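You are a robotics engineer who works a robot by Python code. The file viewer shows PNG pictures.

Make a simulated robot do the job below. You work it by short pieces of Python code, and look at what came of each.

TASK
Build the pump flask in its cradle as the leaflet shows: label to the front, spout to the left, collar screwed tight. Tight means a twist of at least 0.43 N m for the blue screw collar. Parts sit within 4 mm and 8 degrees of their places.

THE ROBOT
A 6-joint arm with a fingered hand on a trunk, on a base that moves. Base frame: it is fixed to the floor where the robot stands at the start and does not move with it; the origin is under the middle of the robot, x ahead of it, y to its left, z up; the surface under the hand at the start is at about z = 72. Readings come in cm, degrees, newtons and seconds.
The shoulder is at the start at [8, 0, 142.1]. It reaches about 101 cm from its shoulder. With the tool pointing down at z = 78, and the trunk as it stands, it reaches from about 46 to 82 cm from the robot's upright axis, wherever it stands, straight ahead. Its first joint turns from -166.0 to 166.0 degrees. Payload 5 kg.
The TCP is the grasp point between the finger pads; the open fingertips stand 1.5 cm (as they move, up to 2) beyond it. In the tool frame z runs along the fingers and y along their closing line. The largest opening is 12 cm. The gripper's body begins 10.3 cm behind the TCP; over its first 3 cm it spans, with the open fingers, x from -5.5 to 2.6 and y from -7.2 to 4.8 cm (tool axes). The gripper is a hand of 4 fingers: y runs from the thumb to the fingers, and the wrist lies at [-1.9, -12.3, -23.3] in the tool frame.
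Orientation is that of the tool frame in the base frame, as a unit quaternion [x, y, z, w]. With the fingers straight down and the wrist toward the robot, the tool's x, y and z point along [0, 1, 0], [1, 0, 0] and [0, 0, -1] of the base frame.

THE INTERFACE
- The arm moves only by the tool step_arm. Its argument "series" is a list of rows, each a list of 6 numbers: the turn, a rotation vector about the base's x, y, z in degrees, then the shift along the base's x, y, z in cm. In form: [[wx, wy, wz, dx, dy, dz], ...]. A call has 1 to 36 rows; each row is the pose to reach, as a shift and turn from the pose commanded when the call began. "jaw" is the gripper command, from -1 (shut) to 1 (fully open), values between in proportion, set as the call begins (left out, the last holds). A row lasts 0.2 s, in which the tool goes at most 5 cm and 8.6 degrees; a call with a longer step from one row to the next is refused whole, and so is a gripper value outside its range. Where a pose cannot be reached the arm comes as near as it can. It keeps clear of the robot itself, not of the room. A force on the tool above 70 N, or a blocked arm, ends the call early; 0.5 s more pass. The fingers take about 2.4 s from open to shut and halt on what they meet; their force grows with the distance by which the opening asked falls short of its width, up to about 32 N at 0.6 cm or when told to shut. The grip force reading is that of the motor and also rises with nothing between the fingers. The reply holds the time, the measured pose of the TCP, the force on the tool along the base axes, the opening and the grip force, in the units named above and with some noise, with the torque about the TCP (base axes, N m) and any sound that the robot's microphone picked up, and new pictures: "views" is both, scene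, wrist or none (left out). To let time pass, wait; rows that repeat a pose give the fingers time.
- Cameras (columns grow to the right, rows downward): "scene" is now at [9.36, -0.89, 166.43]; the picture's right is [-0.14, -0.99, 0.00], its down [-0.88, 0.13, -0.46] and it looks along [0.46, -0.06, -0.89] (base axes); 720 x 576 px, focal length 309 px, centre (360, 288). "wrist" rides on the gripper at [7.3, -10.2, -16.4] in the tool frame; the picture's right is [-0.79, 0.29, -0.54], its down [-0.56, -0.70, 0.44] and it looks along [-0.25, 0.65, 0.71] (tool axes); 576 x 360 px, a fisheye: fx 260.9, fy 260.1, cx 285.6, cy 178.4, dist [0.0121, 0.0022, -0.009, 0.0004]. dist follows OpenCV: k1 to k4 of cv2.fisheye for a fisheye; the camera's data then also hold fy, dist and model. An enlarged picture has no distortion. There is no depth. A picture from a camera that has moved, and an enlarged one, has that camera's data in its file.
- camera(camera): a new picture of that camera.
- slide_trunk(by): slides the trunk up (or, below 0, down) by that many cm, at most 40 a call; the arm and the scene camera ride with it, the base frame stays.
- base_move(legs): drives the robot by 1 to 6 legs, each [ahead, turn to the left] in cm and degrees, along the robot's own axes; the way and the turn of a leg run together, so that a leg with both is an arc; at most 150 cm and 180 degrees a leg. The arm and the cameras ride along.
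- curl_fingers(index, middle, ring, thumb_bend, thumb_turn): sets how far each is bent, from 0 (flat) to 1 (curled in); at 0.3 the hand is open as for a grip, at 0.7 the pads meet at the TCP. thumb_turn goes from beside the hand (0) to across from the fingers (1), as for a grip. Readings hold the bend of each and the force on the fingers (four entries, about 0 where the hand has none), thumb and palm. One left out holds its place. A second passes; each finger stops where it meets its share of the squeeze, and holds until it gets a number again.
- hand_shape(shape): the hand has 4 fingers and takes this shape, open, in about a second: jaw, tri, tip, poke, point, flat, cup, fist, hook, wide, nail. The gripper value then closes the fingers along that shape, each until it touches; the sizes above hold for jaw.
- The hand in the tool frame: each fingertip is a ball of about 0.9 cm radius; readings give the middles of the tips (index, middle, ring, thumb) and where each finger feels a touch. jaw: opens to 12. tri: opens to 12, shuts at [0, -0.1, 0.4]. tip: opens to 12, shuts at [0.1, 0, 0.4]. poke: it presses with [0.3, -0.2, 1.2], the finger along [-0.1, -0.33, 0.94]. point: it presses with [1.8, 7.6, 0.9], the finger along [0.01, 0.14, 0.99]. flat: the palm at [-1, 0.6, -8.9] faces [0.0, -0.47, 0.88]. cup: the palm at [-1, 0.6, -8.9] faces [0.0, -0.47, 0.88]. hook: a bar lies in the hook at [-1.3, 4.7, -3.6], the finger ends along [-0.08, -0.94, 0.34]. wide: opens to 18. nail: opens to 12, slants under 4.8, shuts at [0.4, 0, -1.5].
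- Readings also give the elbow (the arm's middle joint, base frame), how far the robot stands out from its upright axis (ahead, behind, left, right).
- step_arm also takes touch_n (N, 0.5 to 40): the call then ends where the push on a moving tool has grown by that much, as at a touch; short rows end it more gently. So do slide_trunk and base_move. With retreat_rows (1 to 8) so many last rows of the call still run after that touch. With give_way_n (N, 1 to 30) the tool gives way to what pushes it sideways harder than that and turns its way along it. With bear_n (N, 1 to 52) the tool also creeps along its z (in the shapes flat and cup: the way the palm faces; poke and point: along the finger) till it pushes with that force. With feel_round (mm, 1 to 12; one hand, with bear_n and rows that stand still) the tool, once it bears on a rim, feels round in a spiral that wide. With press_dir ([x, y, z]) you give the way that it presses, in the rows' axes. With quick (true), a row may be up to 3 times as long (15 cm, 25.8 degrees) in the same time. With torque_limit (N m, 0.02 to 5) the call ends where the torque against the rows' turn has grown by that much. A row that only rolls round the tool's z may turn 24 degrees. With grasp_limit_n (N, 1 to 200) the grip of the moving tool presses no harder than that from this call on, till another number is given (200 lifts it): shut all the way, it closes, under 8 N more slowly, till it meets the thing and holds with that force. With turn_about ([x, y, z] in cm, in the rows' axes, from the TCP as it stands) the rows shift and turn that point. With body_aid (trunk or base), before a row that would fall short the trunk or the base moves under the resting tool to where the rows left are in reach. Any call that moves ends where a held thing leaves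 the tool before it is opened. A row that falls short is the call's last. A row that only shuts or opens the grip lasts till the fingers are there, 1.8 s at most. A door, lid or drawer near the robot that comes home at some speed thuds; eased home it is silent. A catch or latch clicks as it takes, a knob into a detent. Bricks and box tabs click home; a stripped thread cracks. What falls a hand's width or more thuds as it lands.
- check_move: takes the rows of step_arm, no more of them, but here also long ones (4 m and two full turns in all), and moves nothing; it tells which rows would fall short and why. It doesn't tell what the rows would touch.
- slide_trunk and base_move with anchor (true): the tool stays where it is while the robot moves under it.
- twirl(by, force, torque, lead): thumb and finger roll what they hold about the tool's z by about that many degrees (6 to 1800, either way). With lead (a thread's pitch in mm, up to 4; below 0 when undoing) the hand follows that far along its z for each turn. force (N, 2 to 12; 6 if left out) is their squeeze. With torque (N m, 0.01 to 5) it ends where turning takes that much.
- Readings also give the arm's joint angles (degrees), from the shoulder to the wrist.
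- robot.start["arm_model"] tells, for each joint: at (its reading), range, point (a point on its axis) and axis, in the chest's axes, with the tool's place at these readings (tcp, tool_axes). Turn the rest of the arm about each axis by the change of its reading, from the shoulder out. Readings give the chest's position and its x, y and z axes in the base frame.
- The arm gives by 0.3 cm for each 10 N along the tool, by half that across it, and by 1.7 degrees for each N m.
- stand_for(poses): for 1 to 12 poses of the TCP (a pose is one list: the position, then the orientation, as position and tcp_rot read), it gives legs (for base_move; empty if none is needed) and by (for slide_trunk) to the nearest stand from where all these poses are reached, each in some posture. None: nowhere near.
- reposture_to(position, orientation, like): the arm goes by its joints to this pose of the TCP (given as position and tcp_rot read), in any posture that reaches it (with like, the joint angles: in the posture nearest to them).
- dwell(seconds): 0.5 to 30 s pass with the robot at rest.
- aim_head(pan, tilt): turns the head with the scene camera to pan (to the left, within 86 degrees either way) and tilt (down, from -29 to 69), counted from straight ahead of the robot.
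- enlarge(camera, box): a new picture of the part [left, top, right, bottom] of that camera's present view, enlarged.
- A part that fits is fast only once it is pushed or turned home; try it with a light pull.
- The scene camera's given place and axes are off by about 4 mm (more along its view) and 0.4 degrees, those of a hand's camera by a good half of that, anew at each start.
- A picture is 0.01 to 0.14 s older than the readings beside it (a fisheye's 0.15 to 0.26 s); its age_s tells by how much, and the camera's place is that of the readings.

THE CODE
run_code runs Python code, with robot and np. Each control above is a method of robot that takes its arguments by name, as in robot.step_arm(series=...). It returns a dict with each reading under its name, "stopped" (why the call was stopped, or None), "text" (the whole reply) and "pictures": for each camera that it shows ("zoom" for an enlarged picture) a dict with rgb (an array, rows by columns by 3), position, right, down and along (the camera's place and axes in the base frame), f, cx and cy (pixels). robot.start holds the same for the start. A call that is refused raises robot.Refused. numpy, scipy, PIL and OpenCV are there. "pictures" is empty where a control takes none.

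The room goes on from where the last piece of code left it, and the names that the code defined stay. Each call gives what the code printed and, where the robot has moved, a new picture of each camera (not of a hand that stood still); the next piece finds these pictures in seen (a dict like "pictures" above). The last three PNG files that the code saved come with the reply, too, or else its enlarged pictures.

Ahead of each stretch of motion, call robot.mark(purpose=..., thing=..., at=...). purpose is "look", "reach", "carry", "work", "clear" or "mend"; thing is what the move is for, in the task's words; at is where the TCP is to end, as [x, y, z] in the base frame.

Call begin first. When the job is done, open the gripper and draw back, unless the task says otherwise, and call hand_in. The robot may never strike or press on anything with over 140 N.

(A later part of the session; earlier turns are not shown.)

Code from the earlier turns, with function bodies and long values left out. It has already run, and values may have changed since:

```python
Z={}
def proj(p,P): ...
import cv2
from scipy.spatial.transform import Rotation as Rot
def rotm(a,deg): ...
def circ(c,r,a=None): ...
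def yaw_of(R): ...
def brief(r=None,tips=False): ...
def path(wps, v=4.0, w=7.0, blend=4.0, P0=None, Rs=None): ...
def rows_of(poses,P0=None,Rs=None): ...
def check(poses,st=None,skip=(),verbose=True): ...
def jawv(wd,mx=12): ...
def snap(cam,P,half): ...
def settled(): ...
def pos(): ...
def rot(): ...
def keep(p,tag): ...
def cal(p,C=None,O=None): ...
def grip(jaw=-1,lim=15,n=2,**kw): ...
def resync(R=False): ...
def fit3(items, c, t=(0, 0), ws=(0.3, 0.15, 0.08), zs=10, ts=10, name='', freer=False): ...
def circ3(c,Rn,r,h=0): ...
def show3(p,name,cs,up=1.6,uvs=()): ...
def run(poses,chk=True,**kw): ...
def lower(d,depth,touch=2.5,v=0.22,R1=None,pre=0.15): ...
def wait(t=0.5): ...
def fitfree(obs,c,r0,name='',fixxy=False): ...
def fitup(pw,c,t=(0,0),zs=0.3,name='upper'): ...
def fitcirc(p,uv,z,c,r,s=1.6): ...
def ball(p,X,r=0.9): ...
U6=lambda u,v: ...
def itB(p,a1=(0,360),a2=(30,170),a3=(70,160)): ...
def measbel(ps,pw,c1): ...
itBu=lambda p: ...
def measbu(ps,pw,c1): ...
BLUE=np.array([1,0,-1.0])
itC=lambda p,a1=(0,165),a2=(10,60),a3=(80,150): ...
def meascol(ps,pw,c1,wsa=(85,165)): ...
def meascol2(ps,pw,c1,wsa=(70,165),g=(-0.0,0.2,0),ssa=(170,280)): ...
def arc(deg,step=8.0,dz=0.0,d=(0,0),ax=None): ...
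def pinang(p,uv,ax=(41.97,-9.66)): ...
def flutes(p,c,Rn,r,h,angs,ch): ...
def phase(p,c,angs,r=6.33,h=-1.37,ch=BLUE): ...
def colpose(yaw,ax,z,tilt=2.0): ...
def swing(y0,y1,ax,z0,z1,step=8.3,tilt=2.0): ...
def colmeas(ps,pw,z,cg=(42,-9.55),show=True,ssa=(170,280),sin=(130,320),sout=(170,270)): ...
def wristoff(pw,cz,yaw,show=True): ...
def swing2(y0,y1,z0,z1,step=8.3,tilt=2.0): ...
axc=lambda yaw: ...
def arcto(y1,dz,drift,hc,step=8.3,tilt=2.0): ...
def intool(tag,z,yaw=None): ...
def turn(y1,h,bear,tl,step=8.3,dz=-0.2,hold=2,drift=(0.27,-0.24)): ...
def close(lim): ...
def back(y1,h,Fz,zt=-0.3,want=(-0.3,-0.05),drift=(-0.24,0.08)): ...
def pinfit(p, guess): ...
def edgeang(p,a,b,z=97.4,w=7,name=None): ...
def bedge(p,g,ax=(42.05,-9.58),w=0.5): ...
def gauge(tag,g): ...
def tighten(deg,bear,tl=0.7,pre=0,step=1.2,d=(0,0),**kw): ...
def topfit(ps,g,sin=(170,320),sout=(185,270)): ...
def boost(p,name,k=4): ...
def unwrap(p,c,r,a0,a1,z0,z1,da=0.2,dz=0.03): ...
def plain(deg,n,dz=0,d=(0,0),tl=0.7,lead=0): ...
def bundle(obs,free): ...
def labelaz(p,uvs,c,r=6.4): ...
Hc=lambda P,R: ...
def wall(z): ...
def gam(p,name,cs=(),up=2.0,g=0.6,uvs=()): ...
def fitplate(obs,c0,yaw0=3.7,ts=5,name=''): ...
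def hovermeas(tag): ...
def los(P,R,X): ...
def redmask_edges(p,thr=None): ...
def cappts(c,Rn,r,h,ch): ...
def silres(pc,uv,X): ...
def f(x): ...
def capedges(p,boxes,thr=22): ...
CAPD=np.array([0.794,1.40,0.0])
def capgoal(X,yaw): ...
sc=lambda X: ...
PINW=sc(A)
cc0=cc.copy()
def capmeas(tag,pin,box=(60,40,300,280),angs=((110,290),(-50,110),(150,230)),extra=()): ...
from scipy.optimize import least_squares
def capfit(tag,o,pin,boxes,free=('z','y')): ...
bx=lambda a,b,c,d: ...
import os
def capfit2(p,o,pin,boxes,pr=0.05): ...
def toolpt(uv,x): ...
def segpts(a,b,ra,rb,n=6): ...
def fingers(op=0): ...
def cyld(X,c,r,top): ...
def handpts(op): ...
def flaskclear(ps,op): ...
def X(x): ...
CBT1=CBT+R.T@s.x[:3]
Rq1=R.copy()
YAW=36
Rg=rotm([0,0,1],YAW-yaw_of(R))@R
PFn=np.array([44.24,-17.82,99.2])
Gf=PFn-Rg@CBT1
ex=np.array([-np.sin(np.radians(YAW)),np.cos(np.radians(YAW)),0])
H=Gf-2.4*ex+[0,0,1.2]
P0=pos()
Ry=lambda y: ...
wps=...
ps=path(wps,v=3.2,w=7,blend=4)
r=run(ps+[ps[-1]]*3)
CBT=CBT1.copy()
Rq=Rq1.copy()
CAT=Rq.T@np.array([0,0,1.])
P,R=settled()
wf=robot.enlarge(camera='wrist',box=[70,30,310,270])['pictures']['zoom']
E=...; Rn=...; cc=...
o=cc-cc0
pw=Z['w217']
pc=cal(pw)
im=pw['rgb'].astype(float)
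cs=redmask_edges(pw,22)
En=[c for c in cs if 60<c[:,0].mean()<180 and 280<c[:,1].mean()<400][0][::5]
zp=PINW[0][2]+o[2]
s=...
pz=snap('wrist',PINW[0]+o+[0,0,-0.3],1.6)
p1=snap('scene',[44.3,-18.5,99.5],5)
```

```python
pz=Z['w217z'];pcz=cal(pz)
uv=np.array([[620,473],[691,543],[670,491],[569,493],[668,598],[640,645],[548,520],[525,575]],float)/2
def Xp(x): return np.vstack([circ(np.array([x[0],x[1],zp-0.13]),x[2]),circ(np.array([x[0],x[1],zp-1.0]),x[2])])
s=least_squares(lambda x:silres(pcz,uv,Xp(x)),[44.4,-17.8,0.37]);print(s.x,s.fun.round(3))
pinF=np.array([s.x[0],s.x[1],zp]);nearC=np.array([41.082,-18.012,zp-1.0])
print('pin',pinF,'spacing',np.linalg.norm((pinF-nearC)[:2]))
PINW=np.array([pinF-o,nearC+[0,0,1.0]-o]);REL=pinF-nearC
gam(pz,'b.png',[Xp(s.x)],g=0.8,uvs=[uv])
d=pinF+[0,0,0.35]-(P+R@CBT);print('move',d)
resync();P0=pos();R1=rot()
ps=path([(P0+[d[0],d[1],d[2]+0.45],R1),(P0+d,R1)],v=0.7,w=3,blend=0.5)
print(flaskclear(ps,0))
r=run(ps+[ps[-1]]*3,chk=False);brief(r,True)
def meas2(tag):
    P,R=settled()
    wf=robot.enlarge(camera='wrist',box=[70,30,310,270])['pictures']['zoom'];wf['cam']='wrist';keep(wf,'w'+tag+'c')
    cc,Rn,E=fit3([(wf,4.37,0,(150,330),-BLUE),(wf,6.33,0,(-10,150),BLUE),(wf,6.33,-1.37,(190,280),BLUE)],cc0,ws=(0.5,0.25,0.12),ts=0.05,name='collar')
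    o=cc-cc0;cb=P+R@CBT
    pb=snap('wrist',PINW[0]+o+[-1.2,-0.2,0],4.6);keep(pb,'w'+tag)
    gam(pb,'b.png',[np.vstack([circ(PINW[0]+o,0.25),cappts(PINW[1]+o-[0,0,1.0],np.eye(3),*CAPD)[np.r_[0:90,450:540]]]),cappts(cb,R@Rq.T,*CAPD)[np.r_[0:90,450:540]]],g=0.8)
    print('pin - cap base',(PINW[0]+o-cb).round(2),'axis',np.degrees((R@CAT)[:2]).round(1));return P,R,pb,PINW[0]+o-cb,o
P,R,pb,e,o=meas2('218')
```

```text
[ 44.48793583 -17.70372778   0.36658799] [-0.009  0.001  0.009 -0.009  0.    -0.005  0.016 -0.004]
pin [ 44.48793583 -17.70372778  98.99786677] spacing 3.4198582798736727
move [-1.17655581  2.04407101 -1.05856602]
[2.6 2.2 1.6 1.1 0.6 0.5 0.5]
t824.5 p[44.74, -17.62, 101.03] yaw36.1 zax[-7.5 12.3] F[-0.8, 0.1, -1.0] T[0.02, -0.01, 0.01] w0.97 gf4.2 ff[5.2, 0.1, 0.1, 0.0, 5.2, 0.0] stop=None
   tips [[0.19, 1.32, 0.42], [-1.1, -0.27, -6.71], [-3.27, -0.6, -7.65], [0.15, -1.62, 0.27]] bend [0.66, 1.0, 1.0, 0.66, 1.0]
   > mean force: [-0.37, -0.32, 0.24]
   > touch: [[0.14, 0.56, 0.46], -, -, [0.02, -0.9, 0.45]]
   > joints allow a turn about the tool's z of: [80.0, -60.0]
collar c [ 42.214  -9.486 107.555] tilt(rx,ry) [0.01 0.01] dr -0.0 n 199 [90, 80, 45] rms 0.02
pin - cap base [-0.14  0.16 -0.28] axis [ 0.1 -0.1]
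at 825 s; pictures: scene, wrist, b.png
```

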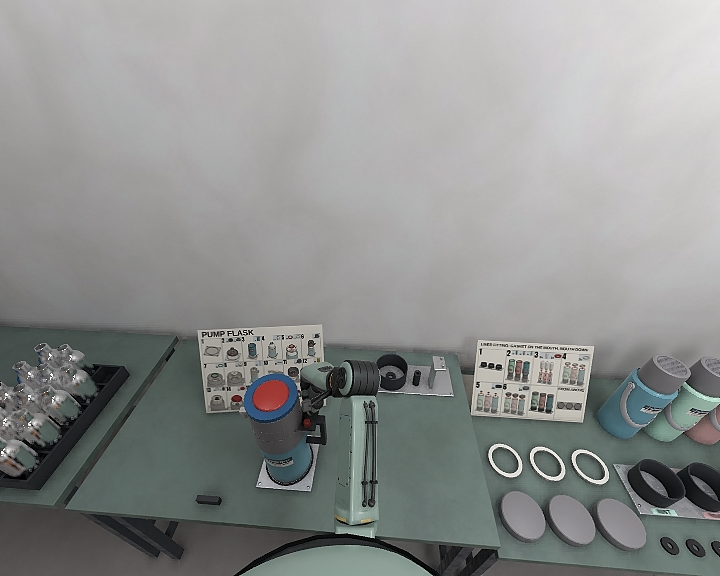

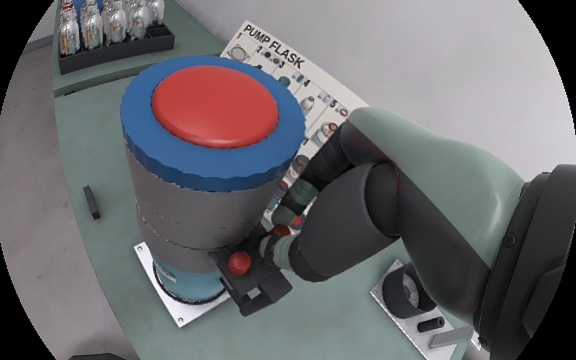

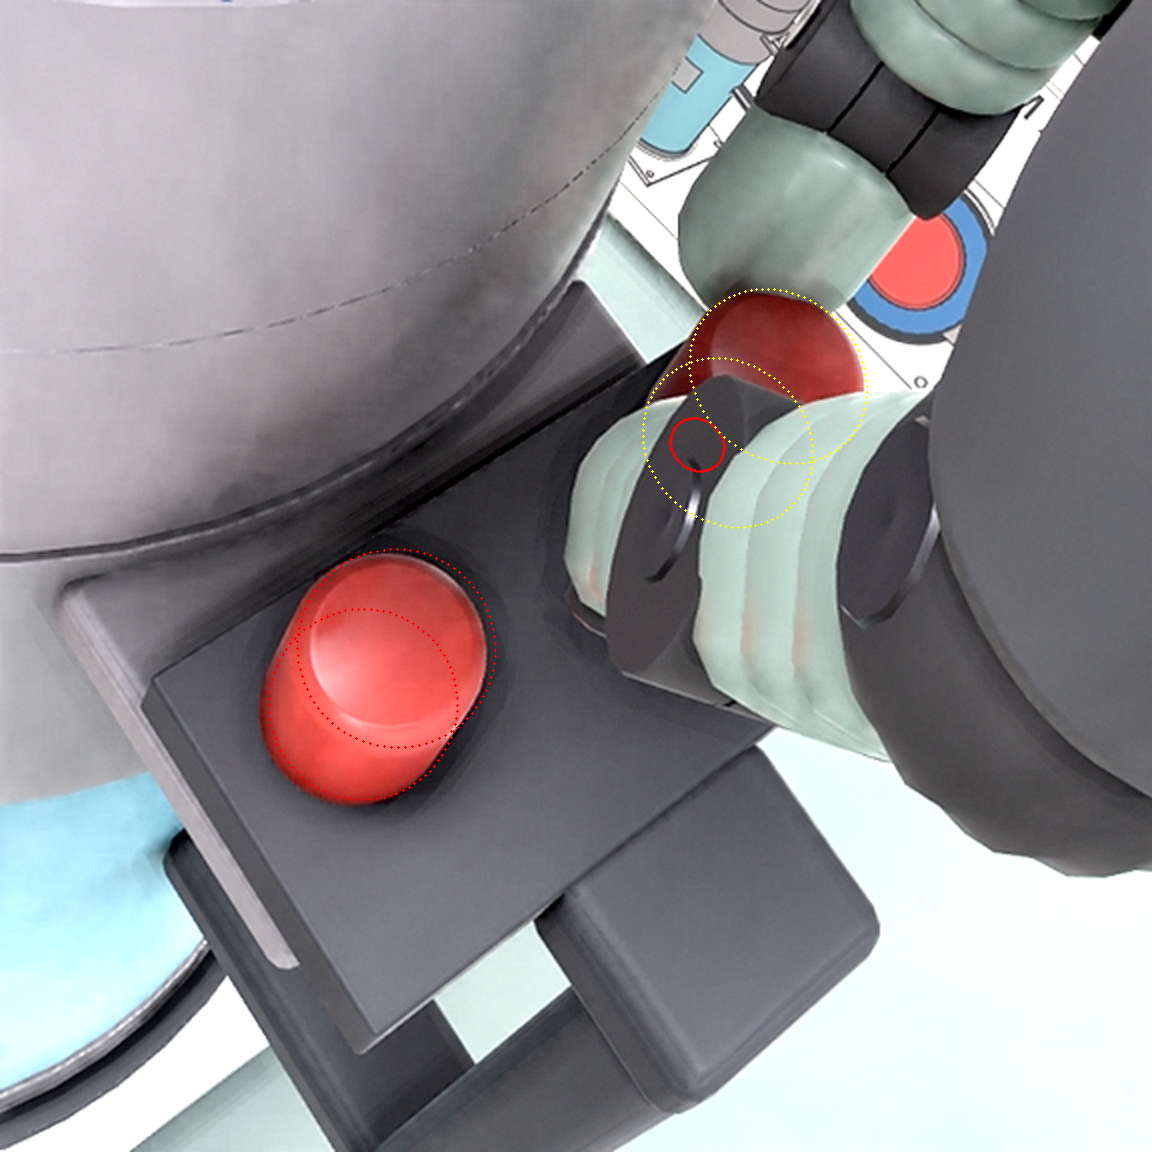

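```python
def nearfit(pb,o):
    pc=cal(pb);g=proj(pc,[PINW[1]+o])[0]
    cs=[c for c in redmask_edges(pb,22) if len(c)>200];c=min(cs,key=lambda c:np.linalg.norm(c.mean(0)-g))[::5]
    z=PINW[1][2]+o[2]-1.0
    s=least_squares(lambda x:silres(pc,c,cappts(np.array([x[0],x[1],z]),np.eye(3),*CAPD)),(PINW[1]+o)[:2],loss='soft_l1',f_scale=0.02)
    return np.r_[s.x,z],s.fun.std()
nc,sd=nearfit(pb,o);print(nc,sd,nc-(PINW[1]+o))
ey=np.array([np.cos(np.radians(YAW)),np.sin(np.radians(YAW)),0])
e2=nc+REL-(P+R@CBT)+0.07*ey;print(e2)
r=lower([e2[0],e2[1],0],0.95,touch=2.0,v=0.2,pre=0.05)
P,R,pb,e,o=meas2('219')
nc,sd=nearfit(pb,o);print(nc+REL-(P+R@CBT),sd)
r=wait(0.5)
```

```text
[ 41.09418138 -17.93431701  98.02268152] 0.0058713638437885175 [-0.09359562  0.01109916 -1.        ]
[-0.17243462  0.2165319  -0.27711105]
t826.4 p[44.47, -17.34, 100.48] yaw36.1 zax[-7.5 12.3] F[-0.5, -0.7, 0.8] T[-0.01, 0.05, 0.0] w0.98 gf4.9 ff[5.1, 0.0, 0.1, 0.0, 5.5, 0.1] stop=stopped in row 7: the force on the tool changed by as much as was asked; the commanded pose now lies on the row's line, as far along as the tool got
   tips [[0.19, 1.32, 0.42], [-1.1, -0.27, -6.71], [-3.27, -0.6, -7.65], [0.15, -1.62, 0.27]] bend [0.66, 1.0, 1.0, 0.66, 1.0]
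   > touch: [[0.09, 0.6, 0.41], -, -, [-0.03, -0.83, 0.35]]
   > joints allow a turn about the tool's z of: [80.0, -60.0]
   > stopped in row 7: the force on the tool changed by as much as was asked; the commanded pose now lies on the row's line, as far along as the tool got
   went [ 0.02  0.18 -0.62]
collar c [ 42.275  -9.469 107.419] tilt(rx,ry) [-0.01  0.01] dr -0.0 n 195 [90, 80, 45] rms 0.02
pin - cap base [ 0.14 -0.1   0.15] axis [0.1 0. ]
[ 0.06068304 -0.09702267  0.15389314] 0.0055922314696909515
t827.0 p[44.56, -17.31, 100.56] yaw36.2 zax[-7.7 12.3] F[-1.5, -0.1, 0.7] T[-0.03, 0.03, 0.0] w0.98 gf5.1 ff[4.7, 0.0, 0.0, 0.0, 6.0, 0.1] stop=None
   > mean force: [-0.92, -0.24, 0.95]
   > touch: [[0.09, 0.63, 0.38], -, -, [-0.06, -0.84, 0.43]]
at 827 s; pictures: scene, wrist, b.png
```

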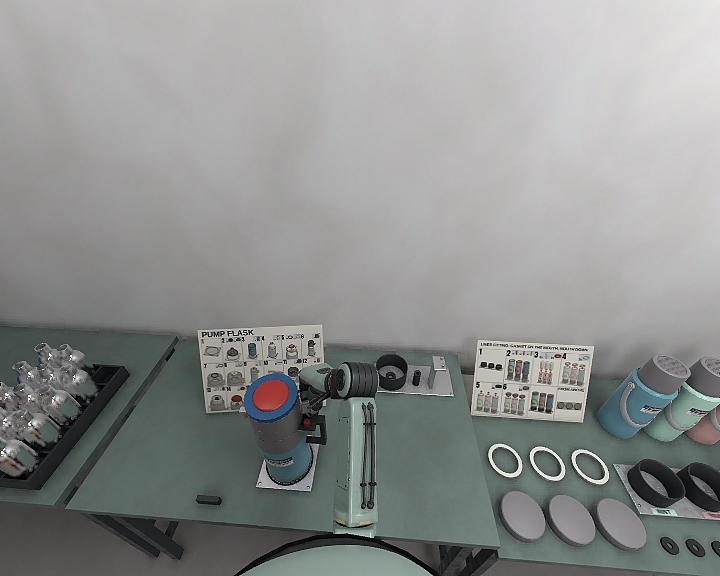

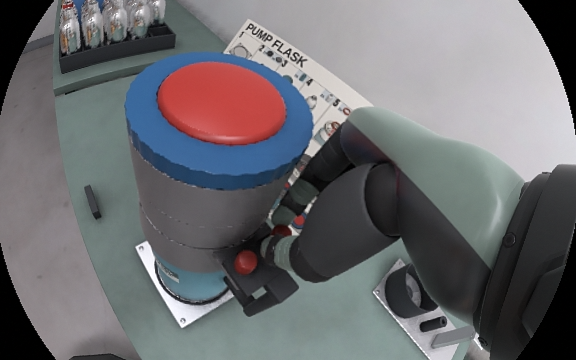

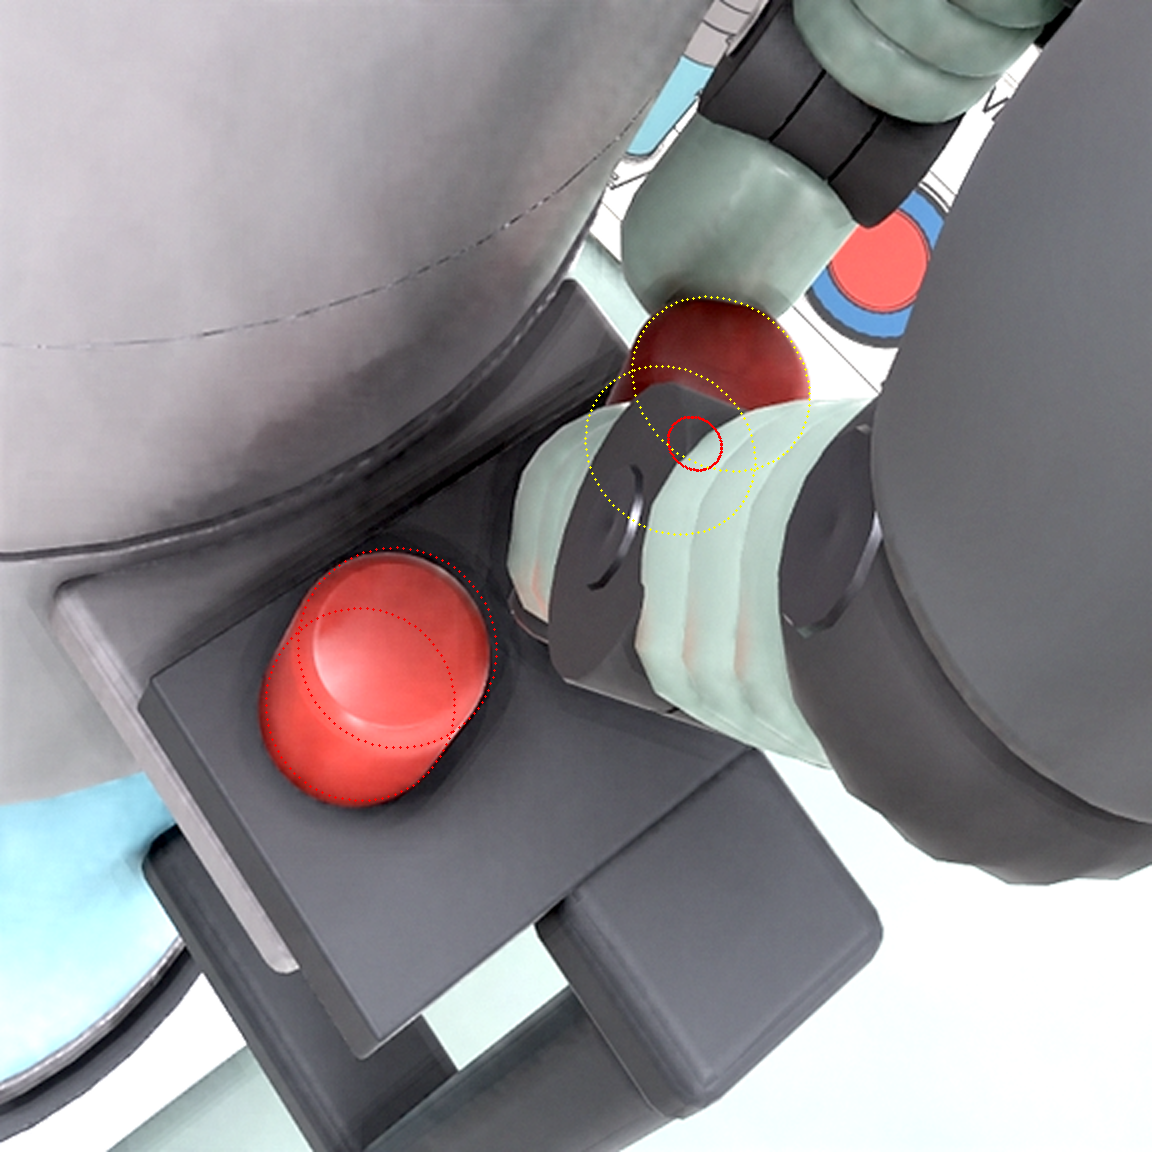

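```python
robot.mark(purpose='work',thing='second red cap',at=[44.4,-17.6,99.8])
resync();P0=pos()
r=run([(pos()+[0.0,-0.04,0],rot())]*6,bear_n=4,press_dir=[0,0,-1],chk=False);brief(r,True)
print('went',(pos()-P0).round(2))
P,R,pb,e,o=meas2('220')
nc,sd=nearfit(pb,o);print(nc+REL-(P+R@CBT),sd)
```

```text
t828.6 p[44.55, -17.28, 100.03] yaw36.1 zax[-7.5 12.3] F[-1.1, -1.9, -0.1] T[-0.01, 0.03, 0.0] w1.04 gf5.0 ff[4.4, 0.0, 0.1, 0.0, 6.0, 0.0] stop=None
   tips [[0.19, 1.32, 0.42], [-1.1, -0.27, -6.71], [-3.27, -0.6, -7.65], [0.01, -1.7, 0.23]] bend [0.66, 1.0, 1.0, 0.65, 1.0]
   > mean force: [-0.66, -0.67, 0.82]
   > touch: [[-0.03, 0.59, 0.43], -, -, [-0.03, -0.94, 0.33]]
   > joints allow a turn about the tool's z of: [80.0, -70.0]
went [-0.13 -0.01 -0.48]
collar c [ 42.193  -9.473 107.544] tilt(rx,ry) [-0.01  0.02] dr -0.0 n 198 [90, 80, 45] rms 0.02
pin - cap base [ 0.09 -0.02  0.64] axis [ 0.1 -0. ]
[ 0.02372921 -0.0350655   0.64037297] 0.0055048136215227975
at 829 s; pictures: scene, wrist, b.png
```

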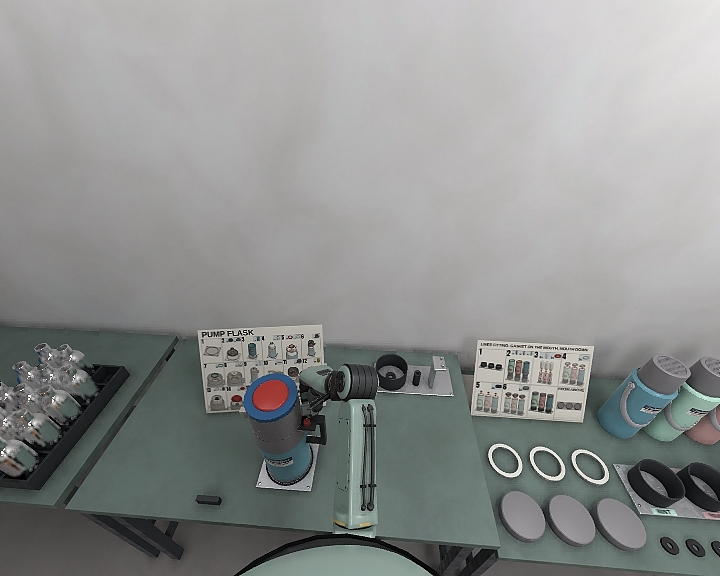

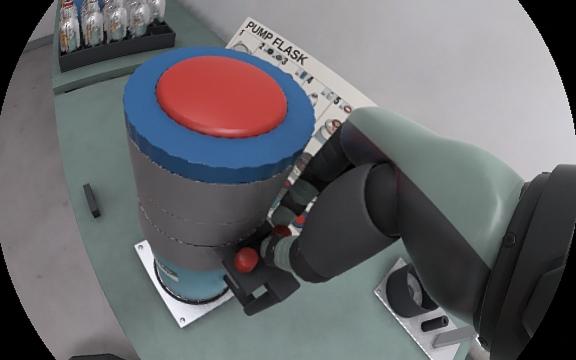

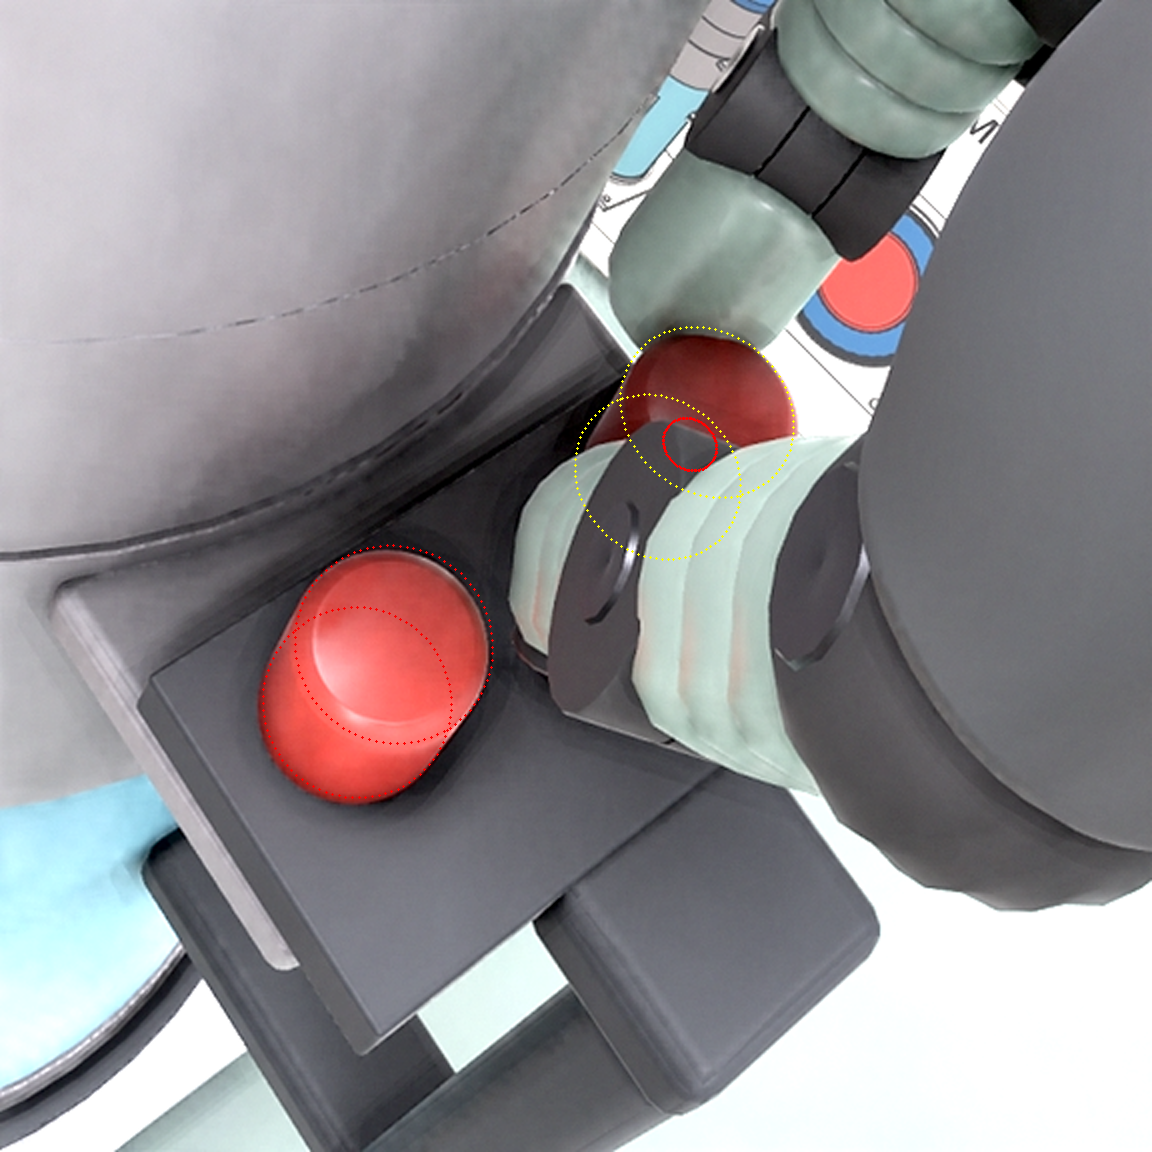

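```python
resync();P0=pos();R1=rot()
pinF=nc+REL
ti=np.array([0.14,1.98,0.52])
G=pinF+0.22*ex+[0,0,0.68+1.05+0.35]-R1@ti
print(G-P0)
robot.mark(purpose='reach',thing='second red cap',at=list(G.round(1)))
ps=[(P0,R1)]*2+path([(P0+[0,0,G[2]-P0[2]-0.1],R1),(G,R1)],v=0.6,w=3,blend=0.5)
print(flaskclear(ps,0.45))
r=run(ps+[ps[-1]]*2,jaw=jawv(2.1),grasp_limit_n=200,chk=False);brief(r,True)
P,R,pb,e,o=meas2('221')
nc,sd=nearfit(pb,o);pinF=nc+REL
print('index - pin',(P+R@np.array(r['fingertips'][0])-pinF).round(2),'contact pt',(P+R@np.array([-0.48,2.05,1.48])-pinF).round(2))
```

```text
[-1.56557339 -1.24365173  1.5175104 ]
[0.4 0.4 0.4 0.4 0.4 0.4 0.5 0.5 0.6 0.7]
t832.0 p[42.95, -18.58, 101.32] yaw36.1 zax[-7.5 12.3] F[-0.2, -0.2, 0.0] T[0.0, 0.02, -0.03] w2.06 gf0.1 ff[0.0, 0.1, 0.1, 0.0, 0.0, 0.0] stop=None
   tips [[0.15, 2.0, 0.5], [-1.06, -0.44, -5.55], [-3.27, -0.74, -6.66], [-0.06, -2.04, 0.46]] bend [0.62, 0.93, 0.95, 0.63, 1.0]
   > mean force: [-0.03, 0.31, 0.59]
   > joints allow a turn about the tool's z of: [70.0, -60.0]
collar c [ 42.171  -9.475 107.579] tilt(rx,ry) [-0.    0.02] dr -0.0 n 197 [90, 80, 45] rms 0.02
pin - cap base [ 1.71  1.14 -0.64] axis [ 0.1 -0.1]
index - pin [-0.15  0.26  1.87] contact pt [0.12 0.01 0.76]
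at 832 s; pictures: scene, wrist, b.png
```

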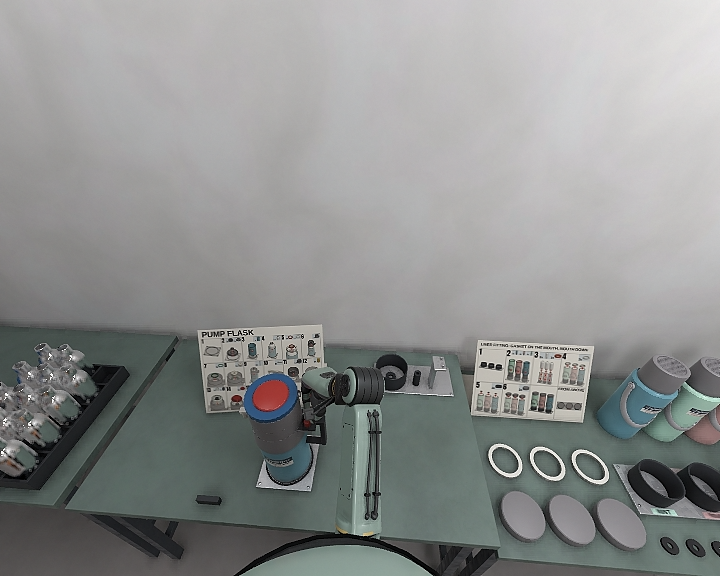

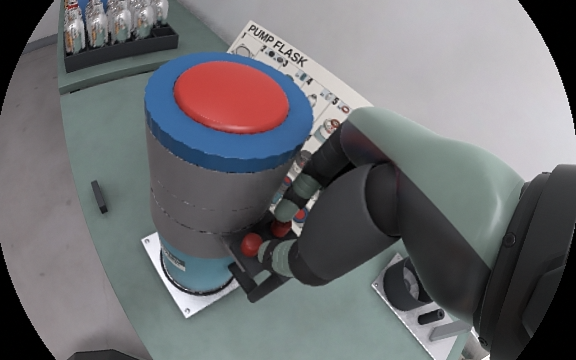

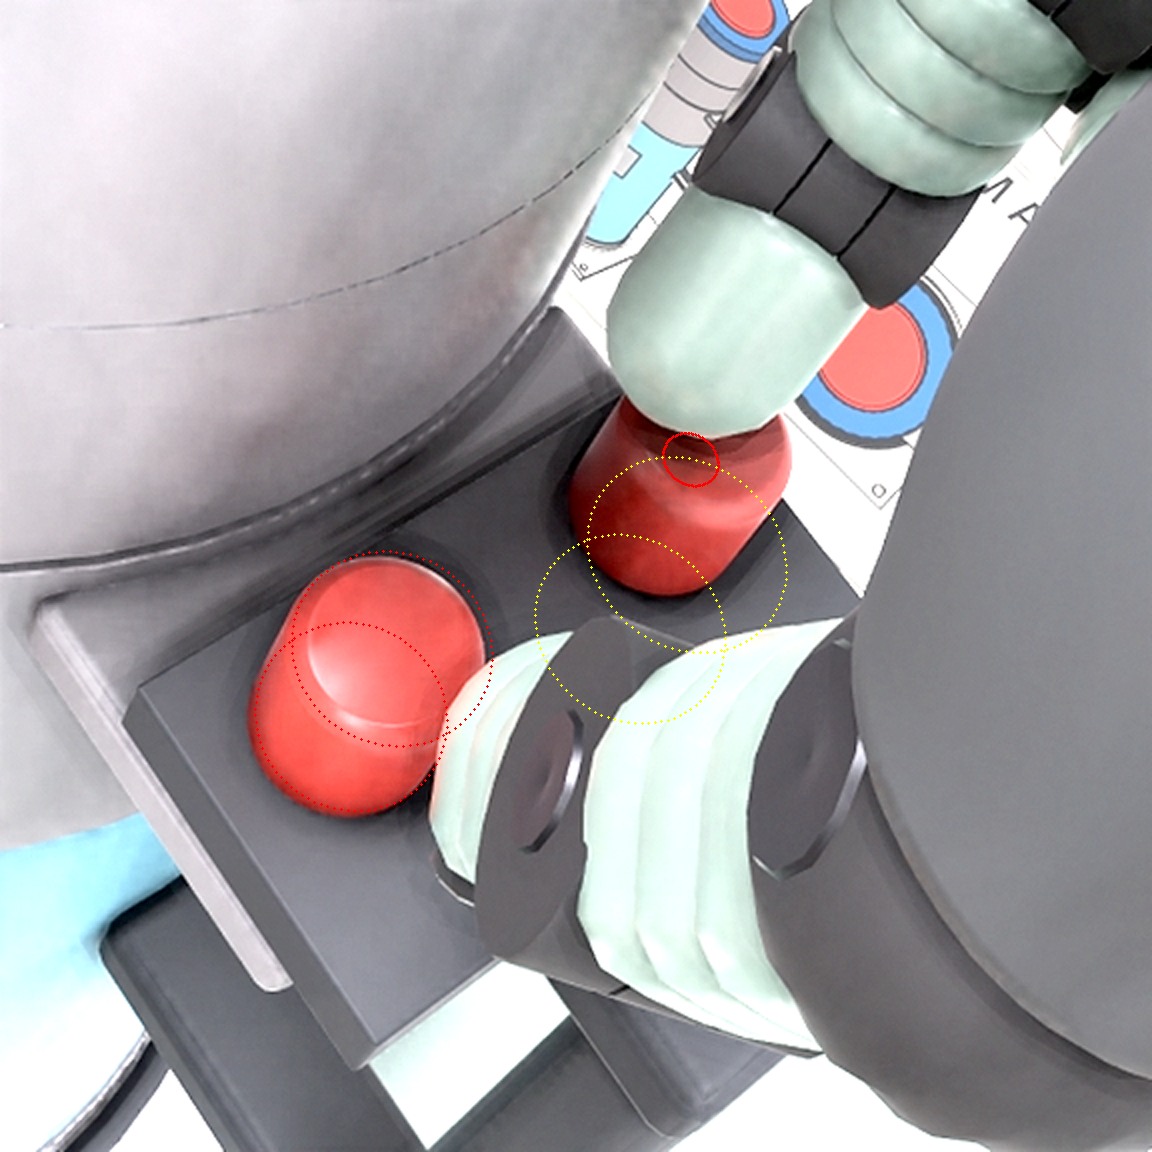

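```python
robot.mark(purpose='work',thing='second red cap',at=[42.8,-18.8,100.9])
resync();P0=pos();R1=rot()
r=run([(P0+[-0.05,0,0],R1)]*13,bear_n=22,press_dir=[0,0,-1],chk=False);brief(r,True)
print('went',(pos()-P0).round(2))
P,R,pb,e,o=meas2('222')
```

```text
t835.0 p[42.98, -18.61, 100.94] yaw36.2 zax[-6.3 13.2] F[-1.2, -1.7, 20.6] T[0.2, -0.37, -0.01] w2.05 gf0.1 ff[20.7, 0.0, 0.0, 0.0, 0.0, 0.0] stop=None
   tips [[0.1, 1.9, 0.48], [-1.06, -0.44, -5.55], [-3.27, -0.74, -6.66], [-0.06, -2.04, 0.46]] bend [0.63, 0.93, 0.95, 0.63, 1.0]
   > mean force: [0.5, -0.28, 20.21]
   > touch: [[-0.57, 1.97, 1.4], -, -, -]
   > joints allow a turn about the tool's z of: [80.0, -60.0]
   > heard: snap
went [ 0.04 -0.01 -0.44]
collar c [ 42.134  -9.658 107.521] tilt(rx,ry) [0.06 0.25] dr -0.0 n 196 [90, 80, 45] rms 0.02
pin - cap base [ 1.6   0.94 -0.27] axis [-1.1 -0.9]
at 835 s; pictures: scene, wrist, b.png
```

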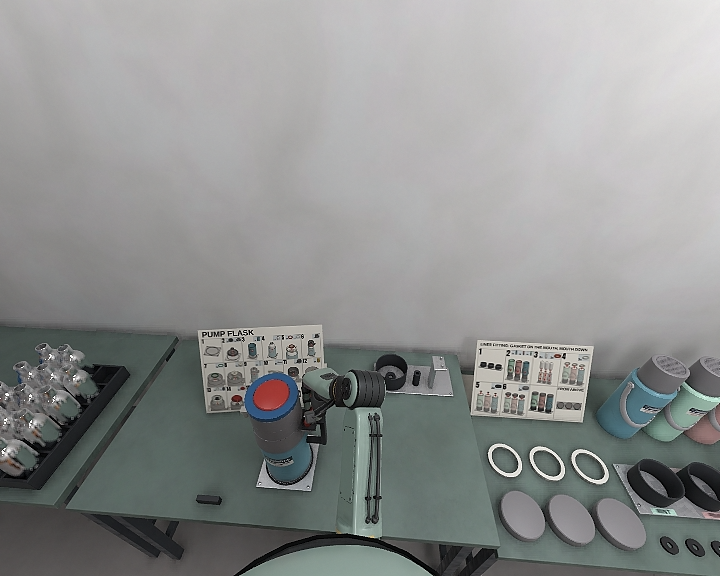

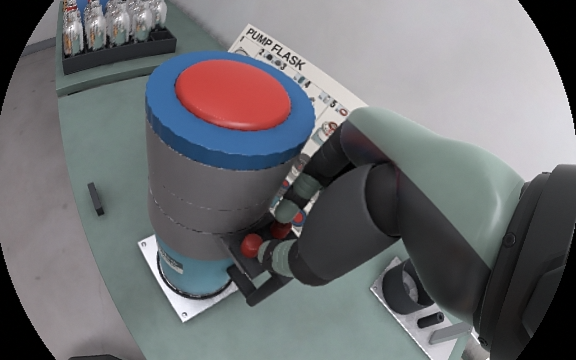

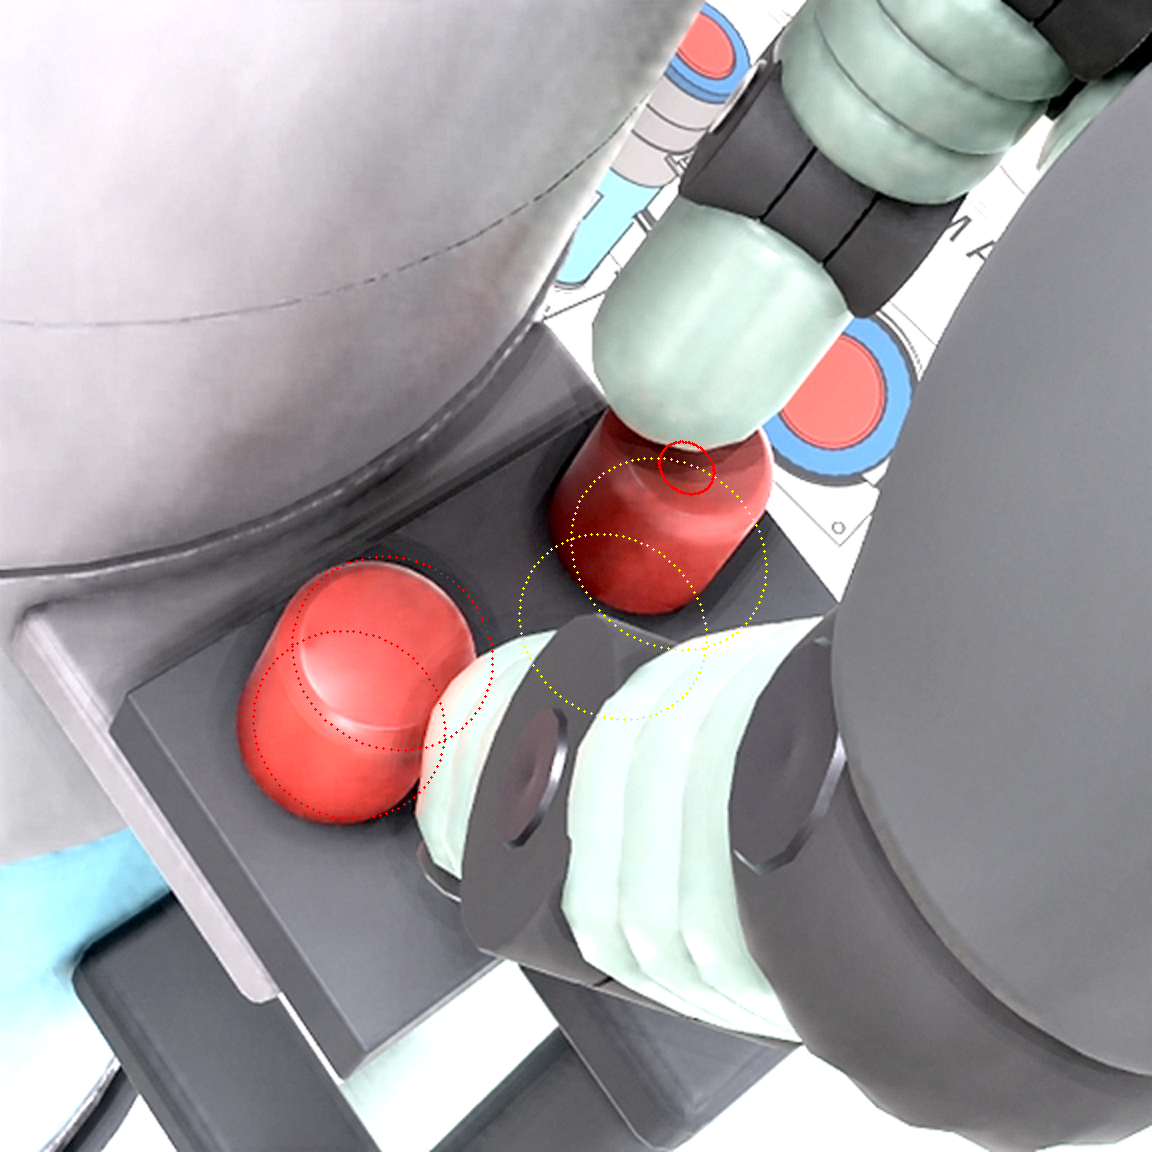

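```python
P0=pos();R2=rot()
ps=path([(P0+[0,0,1.75],R2)],v=0.35,w=3)
r=run(ps+[ps[-1]]*1,chk=False);brief(r,True)
resync(R=True)
P,R,pb,e,o=meas2('223')
nc,sd=nearfit(pb,o);pinF=nc+REL;print(pinF-(P+R@CBT),sd,nc-PINW[1]-o)
```

```text
t836.6 p[42.88, -18.59, 101.57] yaw36.1 zax[-7.6 12.5] F[0.4, 0.1, 0.1] T[0.02, 0.02, 0.0] w2.07 gf0.0 ff[0.0, 0.0, 0.0, 0.1, 0.0, 0.1] stop=None
   tips [[0.08, 2.01, 0.52], [-1.06, -0.44, -5.55], [-3.27, -0.74, -6.66], [-0.06, -2.04, 0.46]] bend [0.61, 0.93, 0.95, 0.63, 1.0]
   > joints allow a turn about the tool's z of: [70.0, -60.0]
collar c [ 42.041  -9.537 107.528] tilt(rx,ry) [-0.01  0.01] dr -0.0 n 205 [90, 80, 45] rms 0.02
pin - cap base [ 1.71  1.1  -0.89] axis [ 0.1 -0.2]
[ 1.65941845  1.08809428 -0.89234418] 0.050031517996635286 [-0.05425827 -0.01203129 -1.        ]
at 837 s; pictures: scene, wrist, b.png
```

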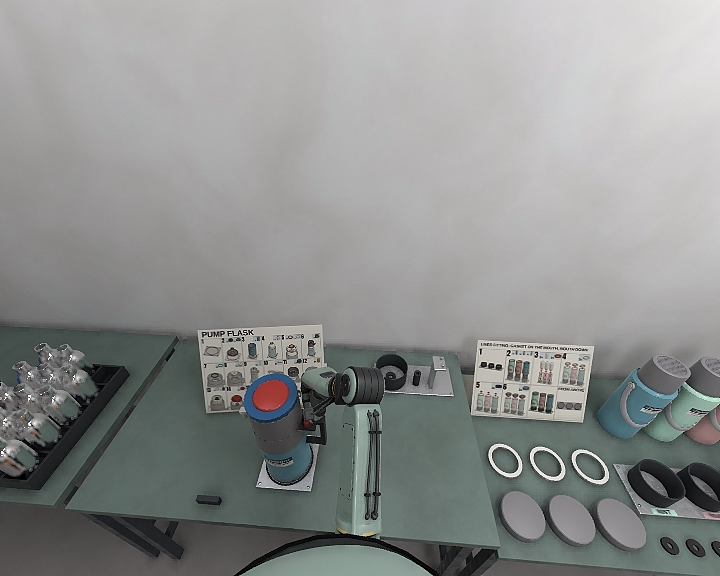

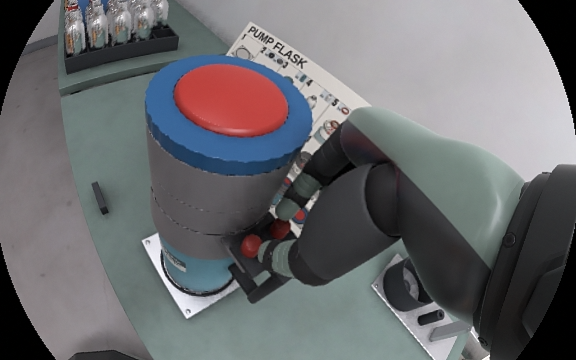

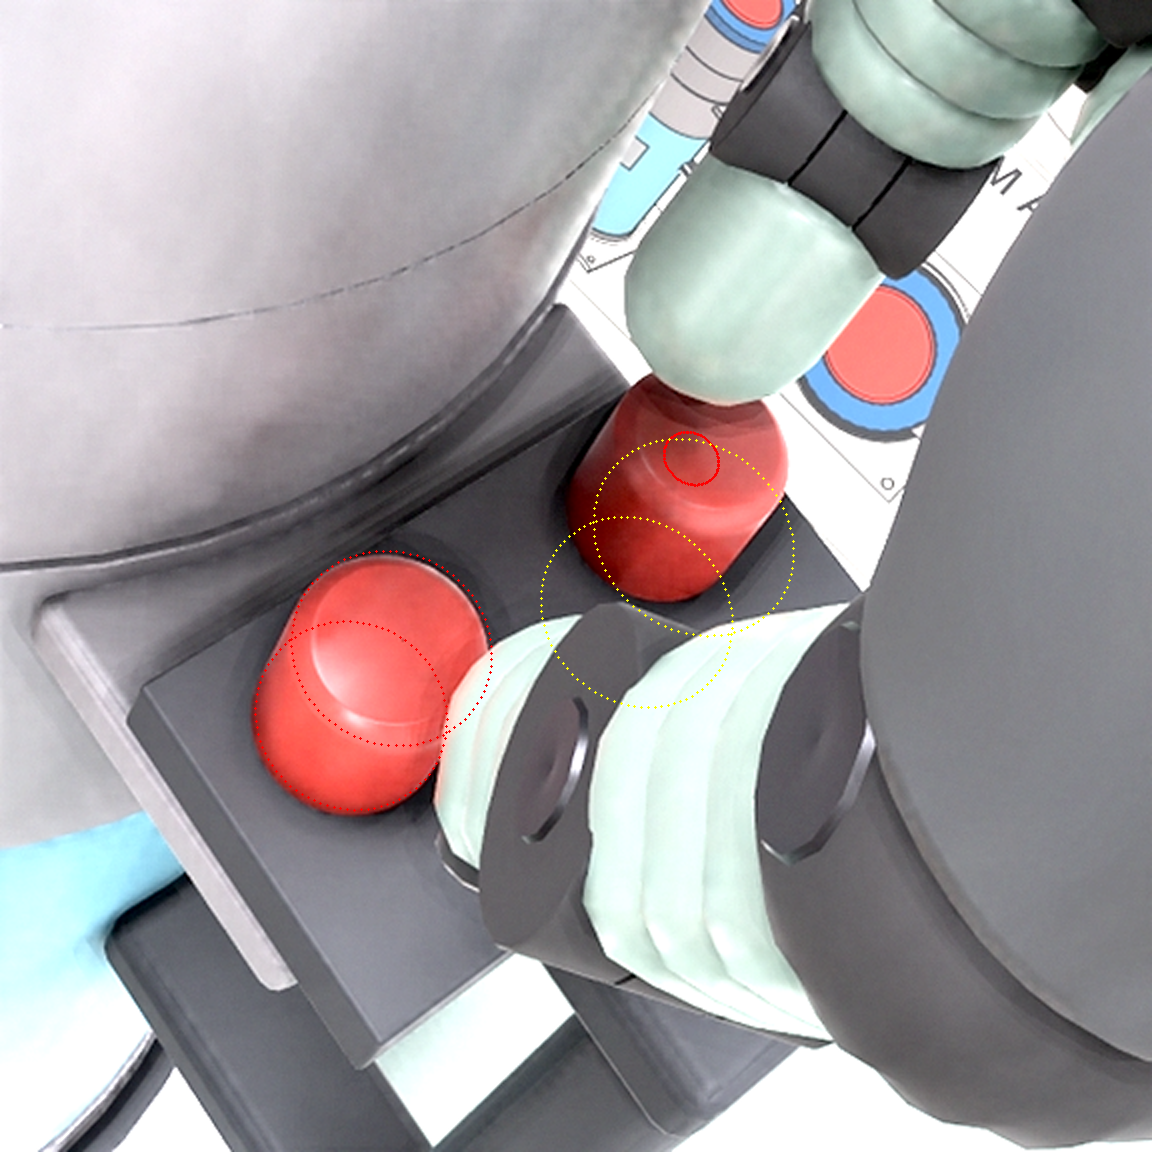

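```python
robot.mark(purpose='work',thing='second red cap',at=[44.45,-17.75,100.0])
P0=pos();R1=rot()
d=np.array([1.68,1.09,-1.72])-0.1*ex
ps=path([(P0+[d[0],d[1],-0.3],R1),(P0+d,R1)],v=0.5,w=3,blend=0.5)
r=run(ps,chk=False);brief(r,True)
r=grip(-1,5,n=3)
P,R,pb,e,o=meas2('224');os.replace('b.png','a.png')
P1=pos()
ps=[(P1+[0,0,0.1*k],R1) for k in (1,2,3)]
r=run(ps+[ps[-1]]*3,chk=False);brief(r,True)
P,R,pb,e,o=meas2('225')
```

```text
t838.7 p[44.7, -17.55, 99.76] yaw36.1 zax[-7.7 12.5] F[0.9, 0.2, -0.6] T[0.03, 0.01, -0.01] w2.06 gf0.0 ff[0.0, 0.1, 0.1, 0.0, 0.0, 0.0] stop=None
   tips [[0.08, 2.01, 0.52], [-1.06, -0.44, -5.55], [-3.27, -0.74, -6.66], [-0.06, -2.04, 0.46]] bend [0.61, 0.93, 0.95, 0.63, 1.0]
   > joints allow a turn about the tool's z of: [80.0, -70.0]
t840.2 p[44.67, -17.54, 99.75] yaw36.1 zax[-7.7 12.5] F[-1.1, 0.3, 0.0] T[0.01, -0.04, -0.01] w0.7 gf5.1 ff[6.4, 0.1, 0.0, 0.1, 6.8, 0.0] stop=None
   tips [[0.15, 1.31, 0.52], [-1.1, -0.48, -6.51], [-3.33, -0.81, -7.37], [-0.04, -1.71, 0.48]] bend [0.65, 0.98, 1.0, 0.66, 1.0]
   > mean force: [-0.39, 0.08, 0.41]
   > touch: [[0.1, 0.56, 0.5], -, -, [-0.09, -0.81, 0.35]]
   > joints allow a turn about the tool's z of: [80.0, -70.0]
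collar c [ 42.412  -9.467 107.46 ] tilt(rx,ry) [0.01 0.02] dr -0.0 n 203 [90, 80, 45] rms 0.021
pin - cap base [0.05 0.09 0.77] axis [ 0.1 -0.3]
t841.5 p[44.72, -17.51, 100.03] yaw36.1 zax[-7.7 12.5] F[-0.2, 0.3, -2.6] T[0.0, 0.04, -0.03] w0.69 gf5.6 ff[5.3, 0.0, 0.0, 0.1, 5.4, 0.0] stop=None
   tips [[0.15, 1.31, 0.52], [-1.06, -0.22, -6.64], [-3.33, -0.56, -7.64], [-0.04, -1.71, 0.48]] bend [0.65, 0.99, 1.0, 0.66, 1.0]
   > mean force: [-0.65, 0.34, -2.83]
   > touch: [[0.05, 0.63, 0.59], -, -, [-0.15, -0.88, 0.5]]
   > joints allow a turn about the tool's z of: [80.0, -60.0]
collar c [ 42.333  -9.396 107.452] tilt(rx,ry) [-0.01  0.01] dr -0.0 n 200 [90, 80, 45] rms 0.02
pin - cap base [0.07 0.11 0.63] axis [ 0.2 -0.2]
at 842 s; pictures: scene, wrist, a.png, b.png
```

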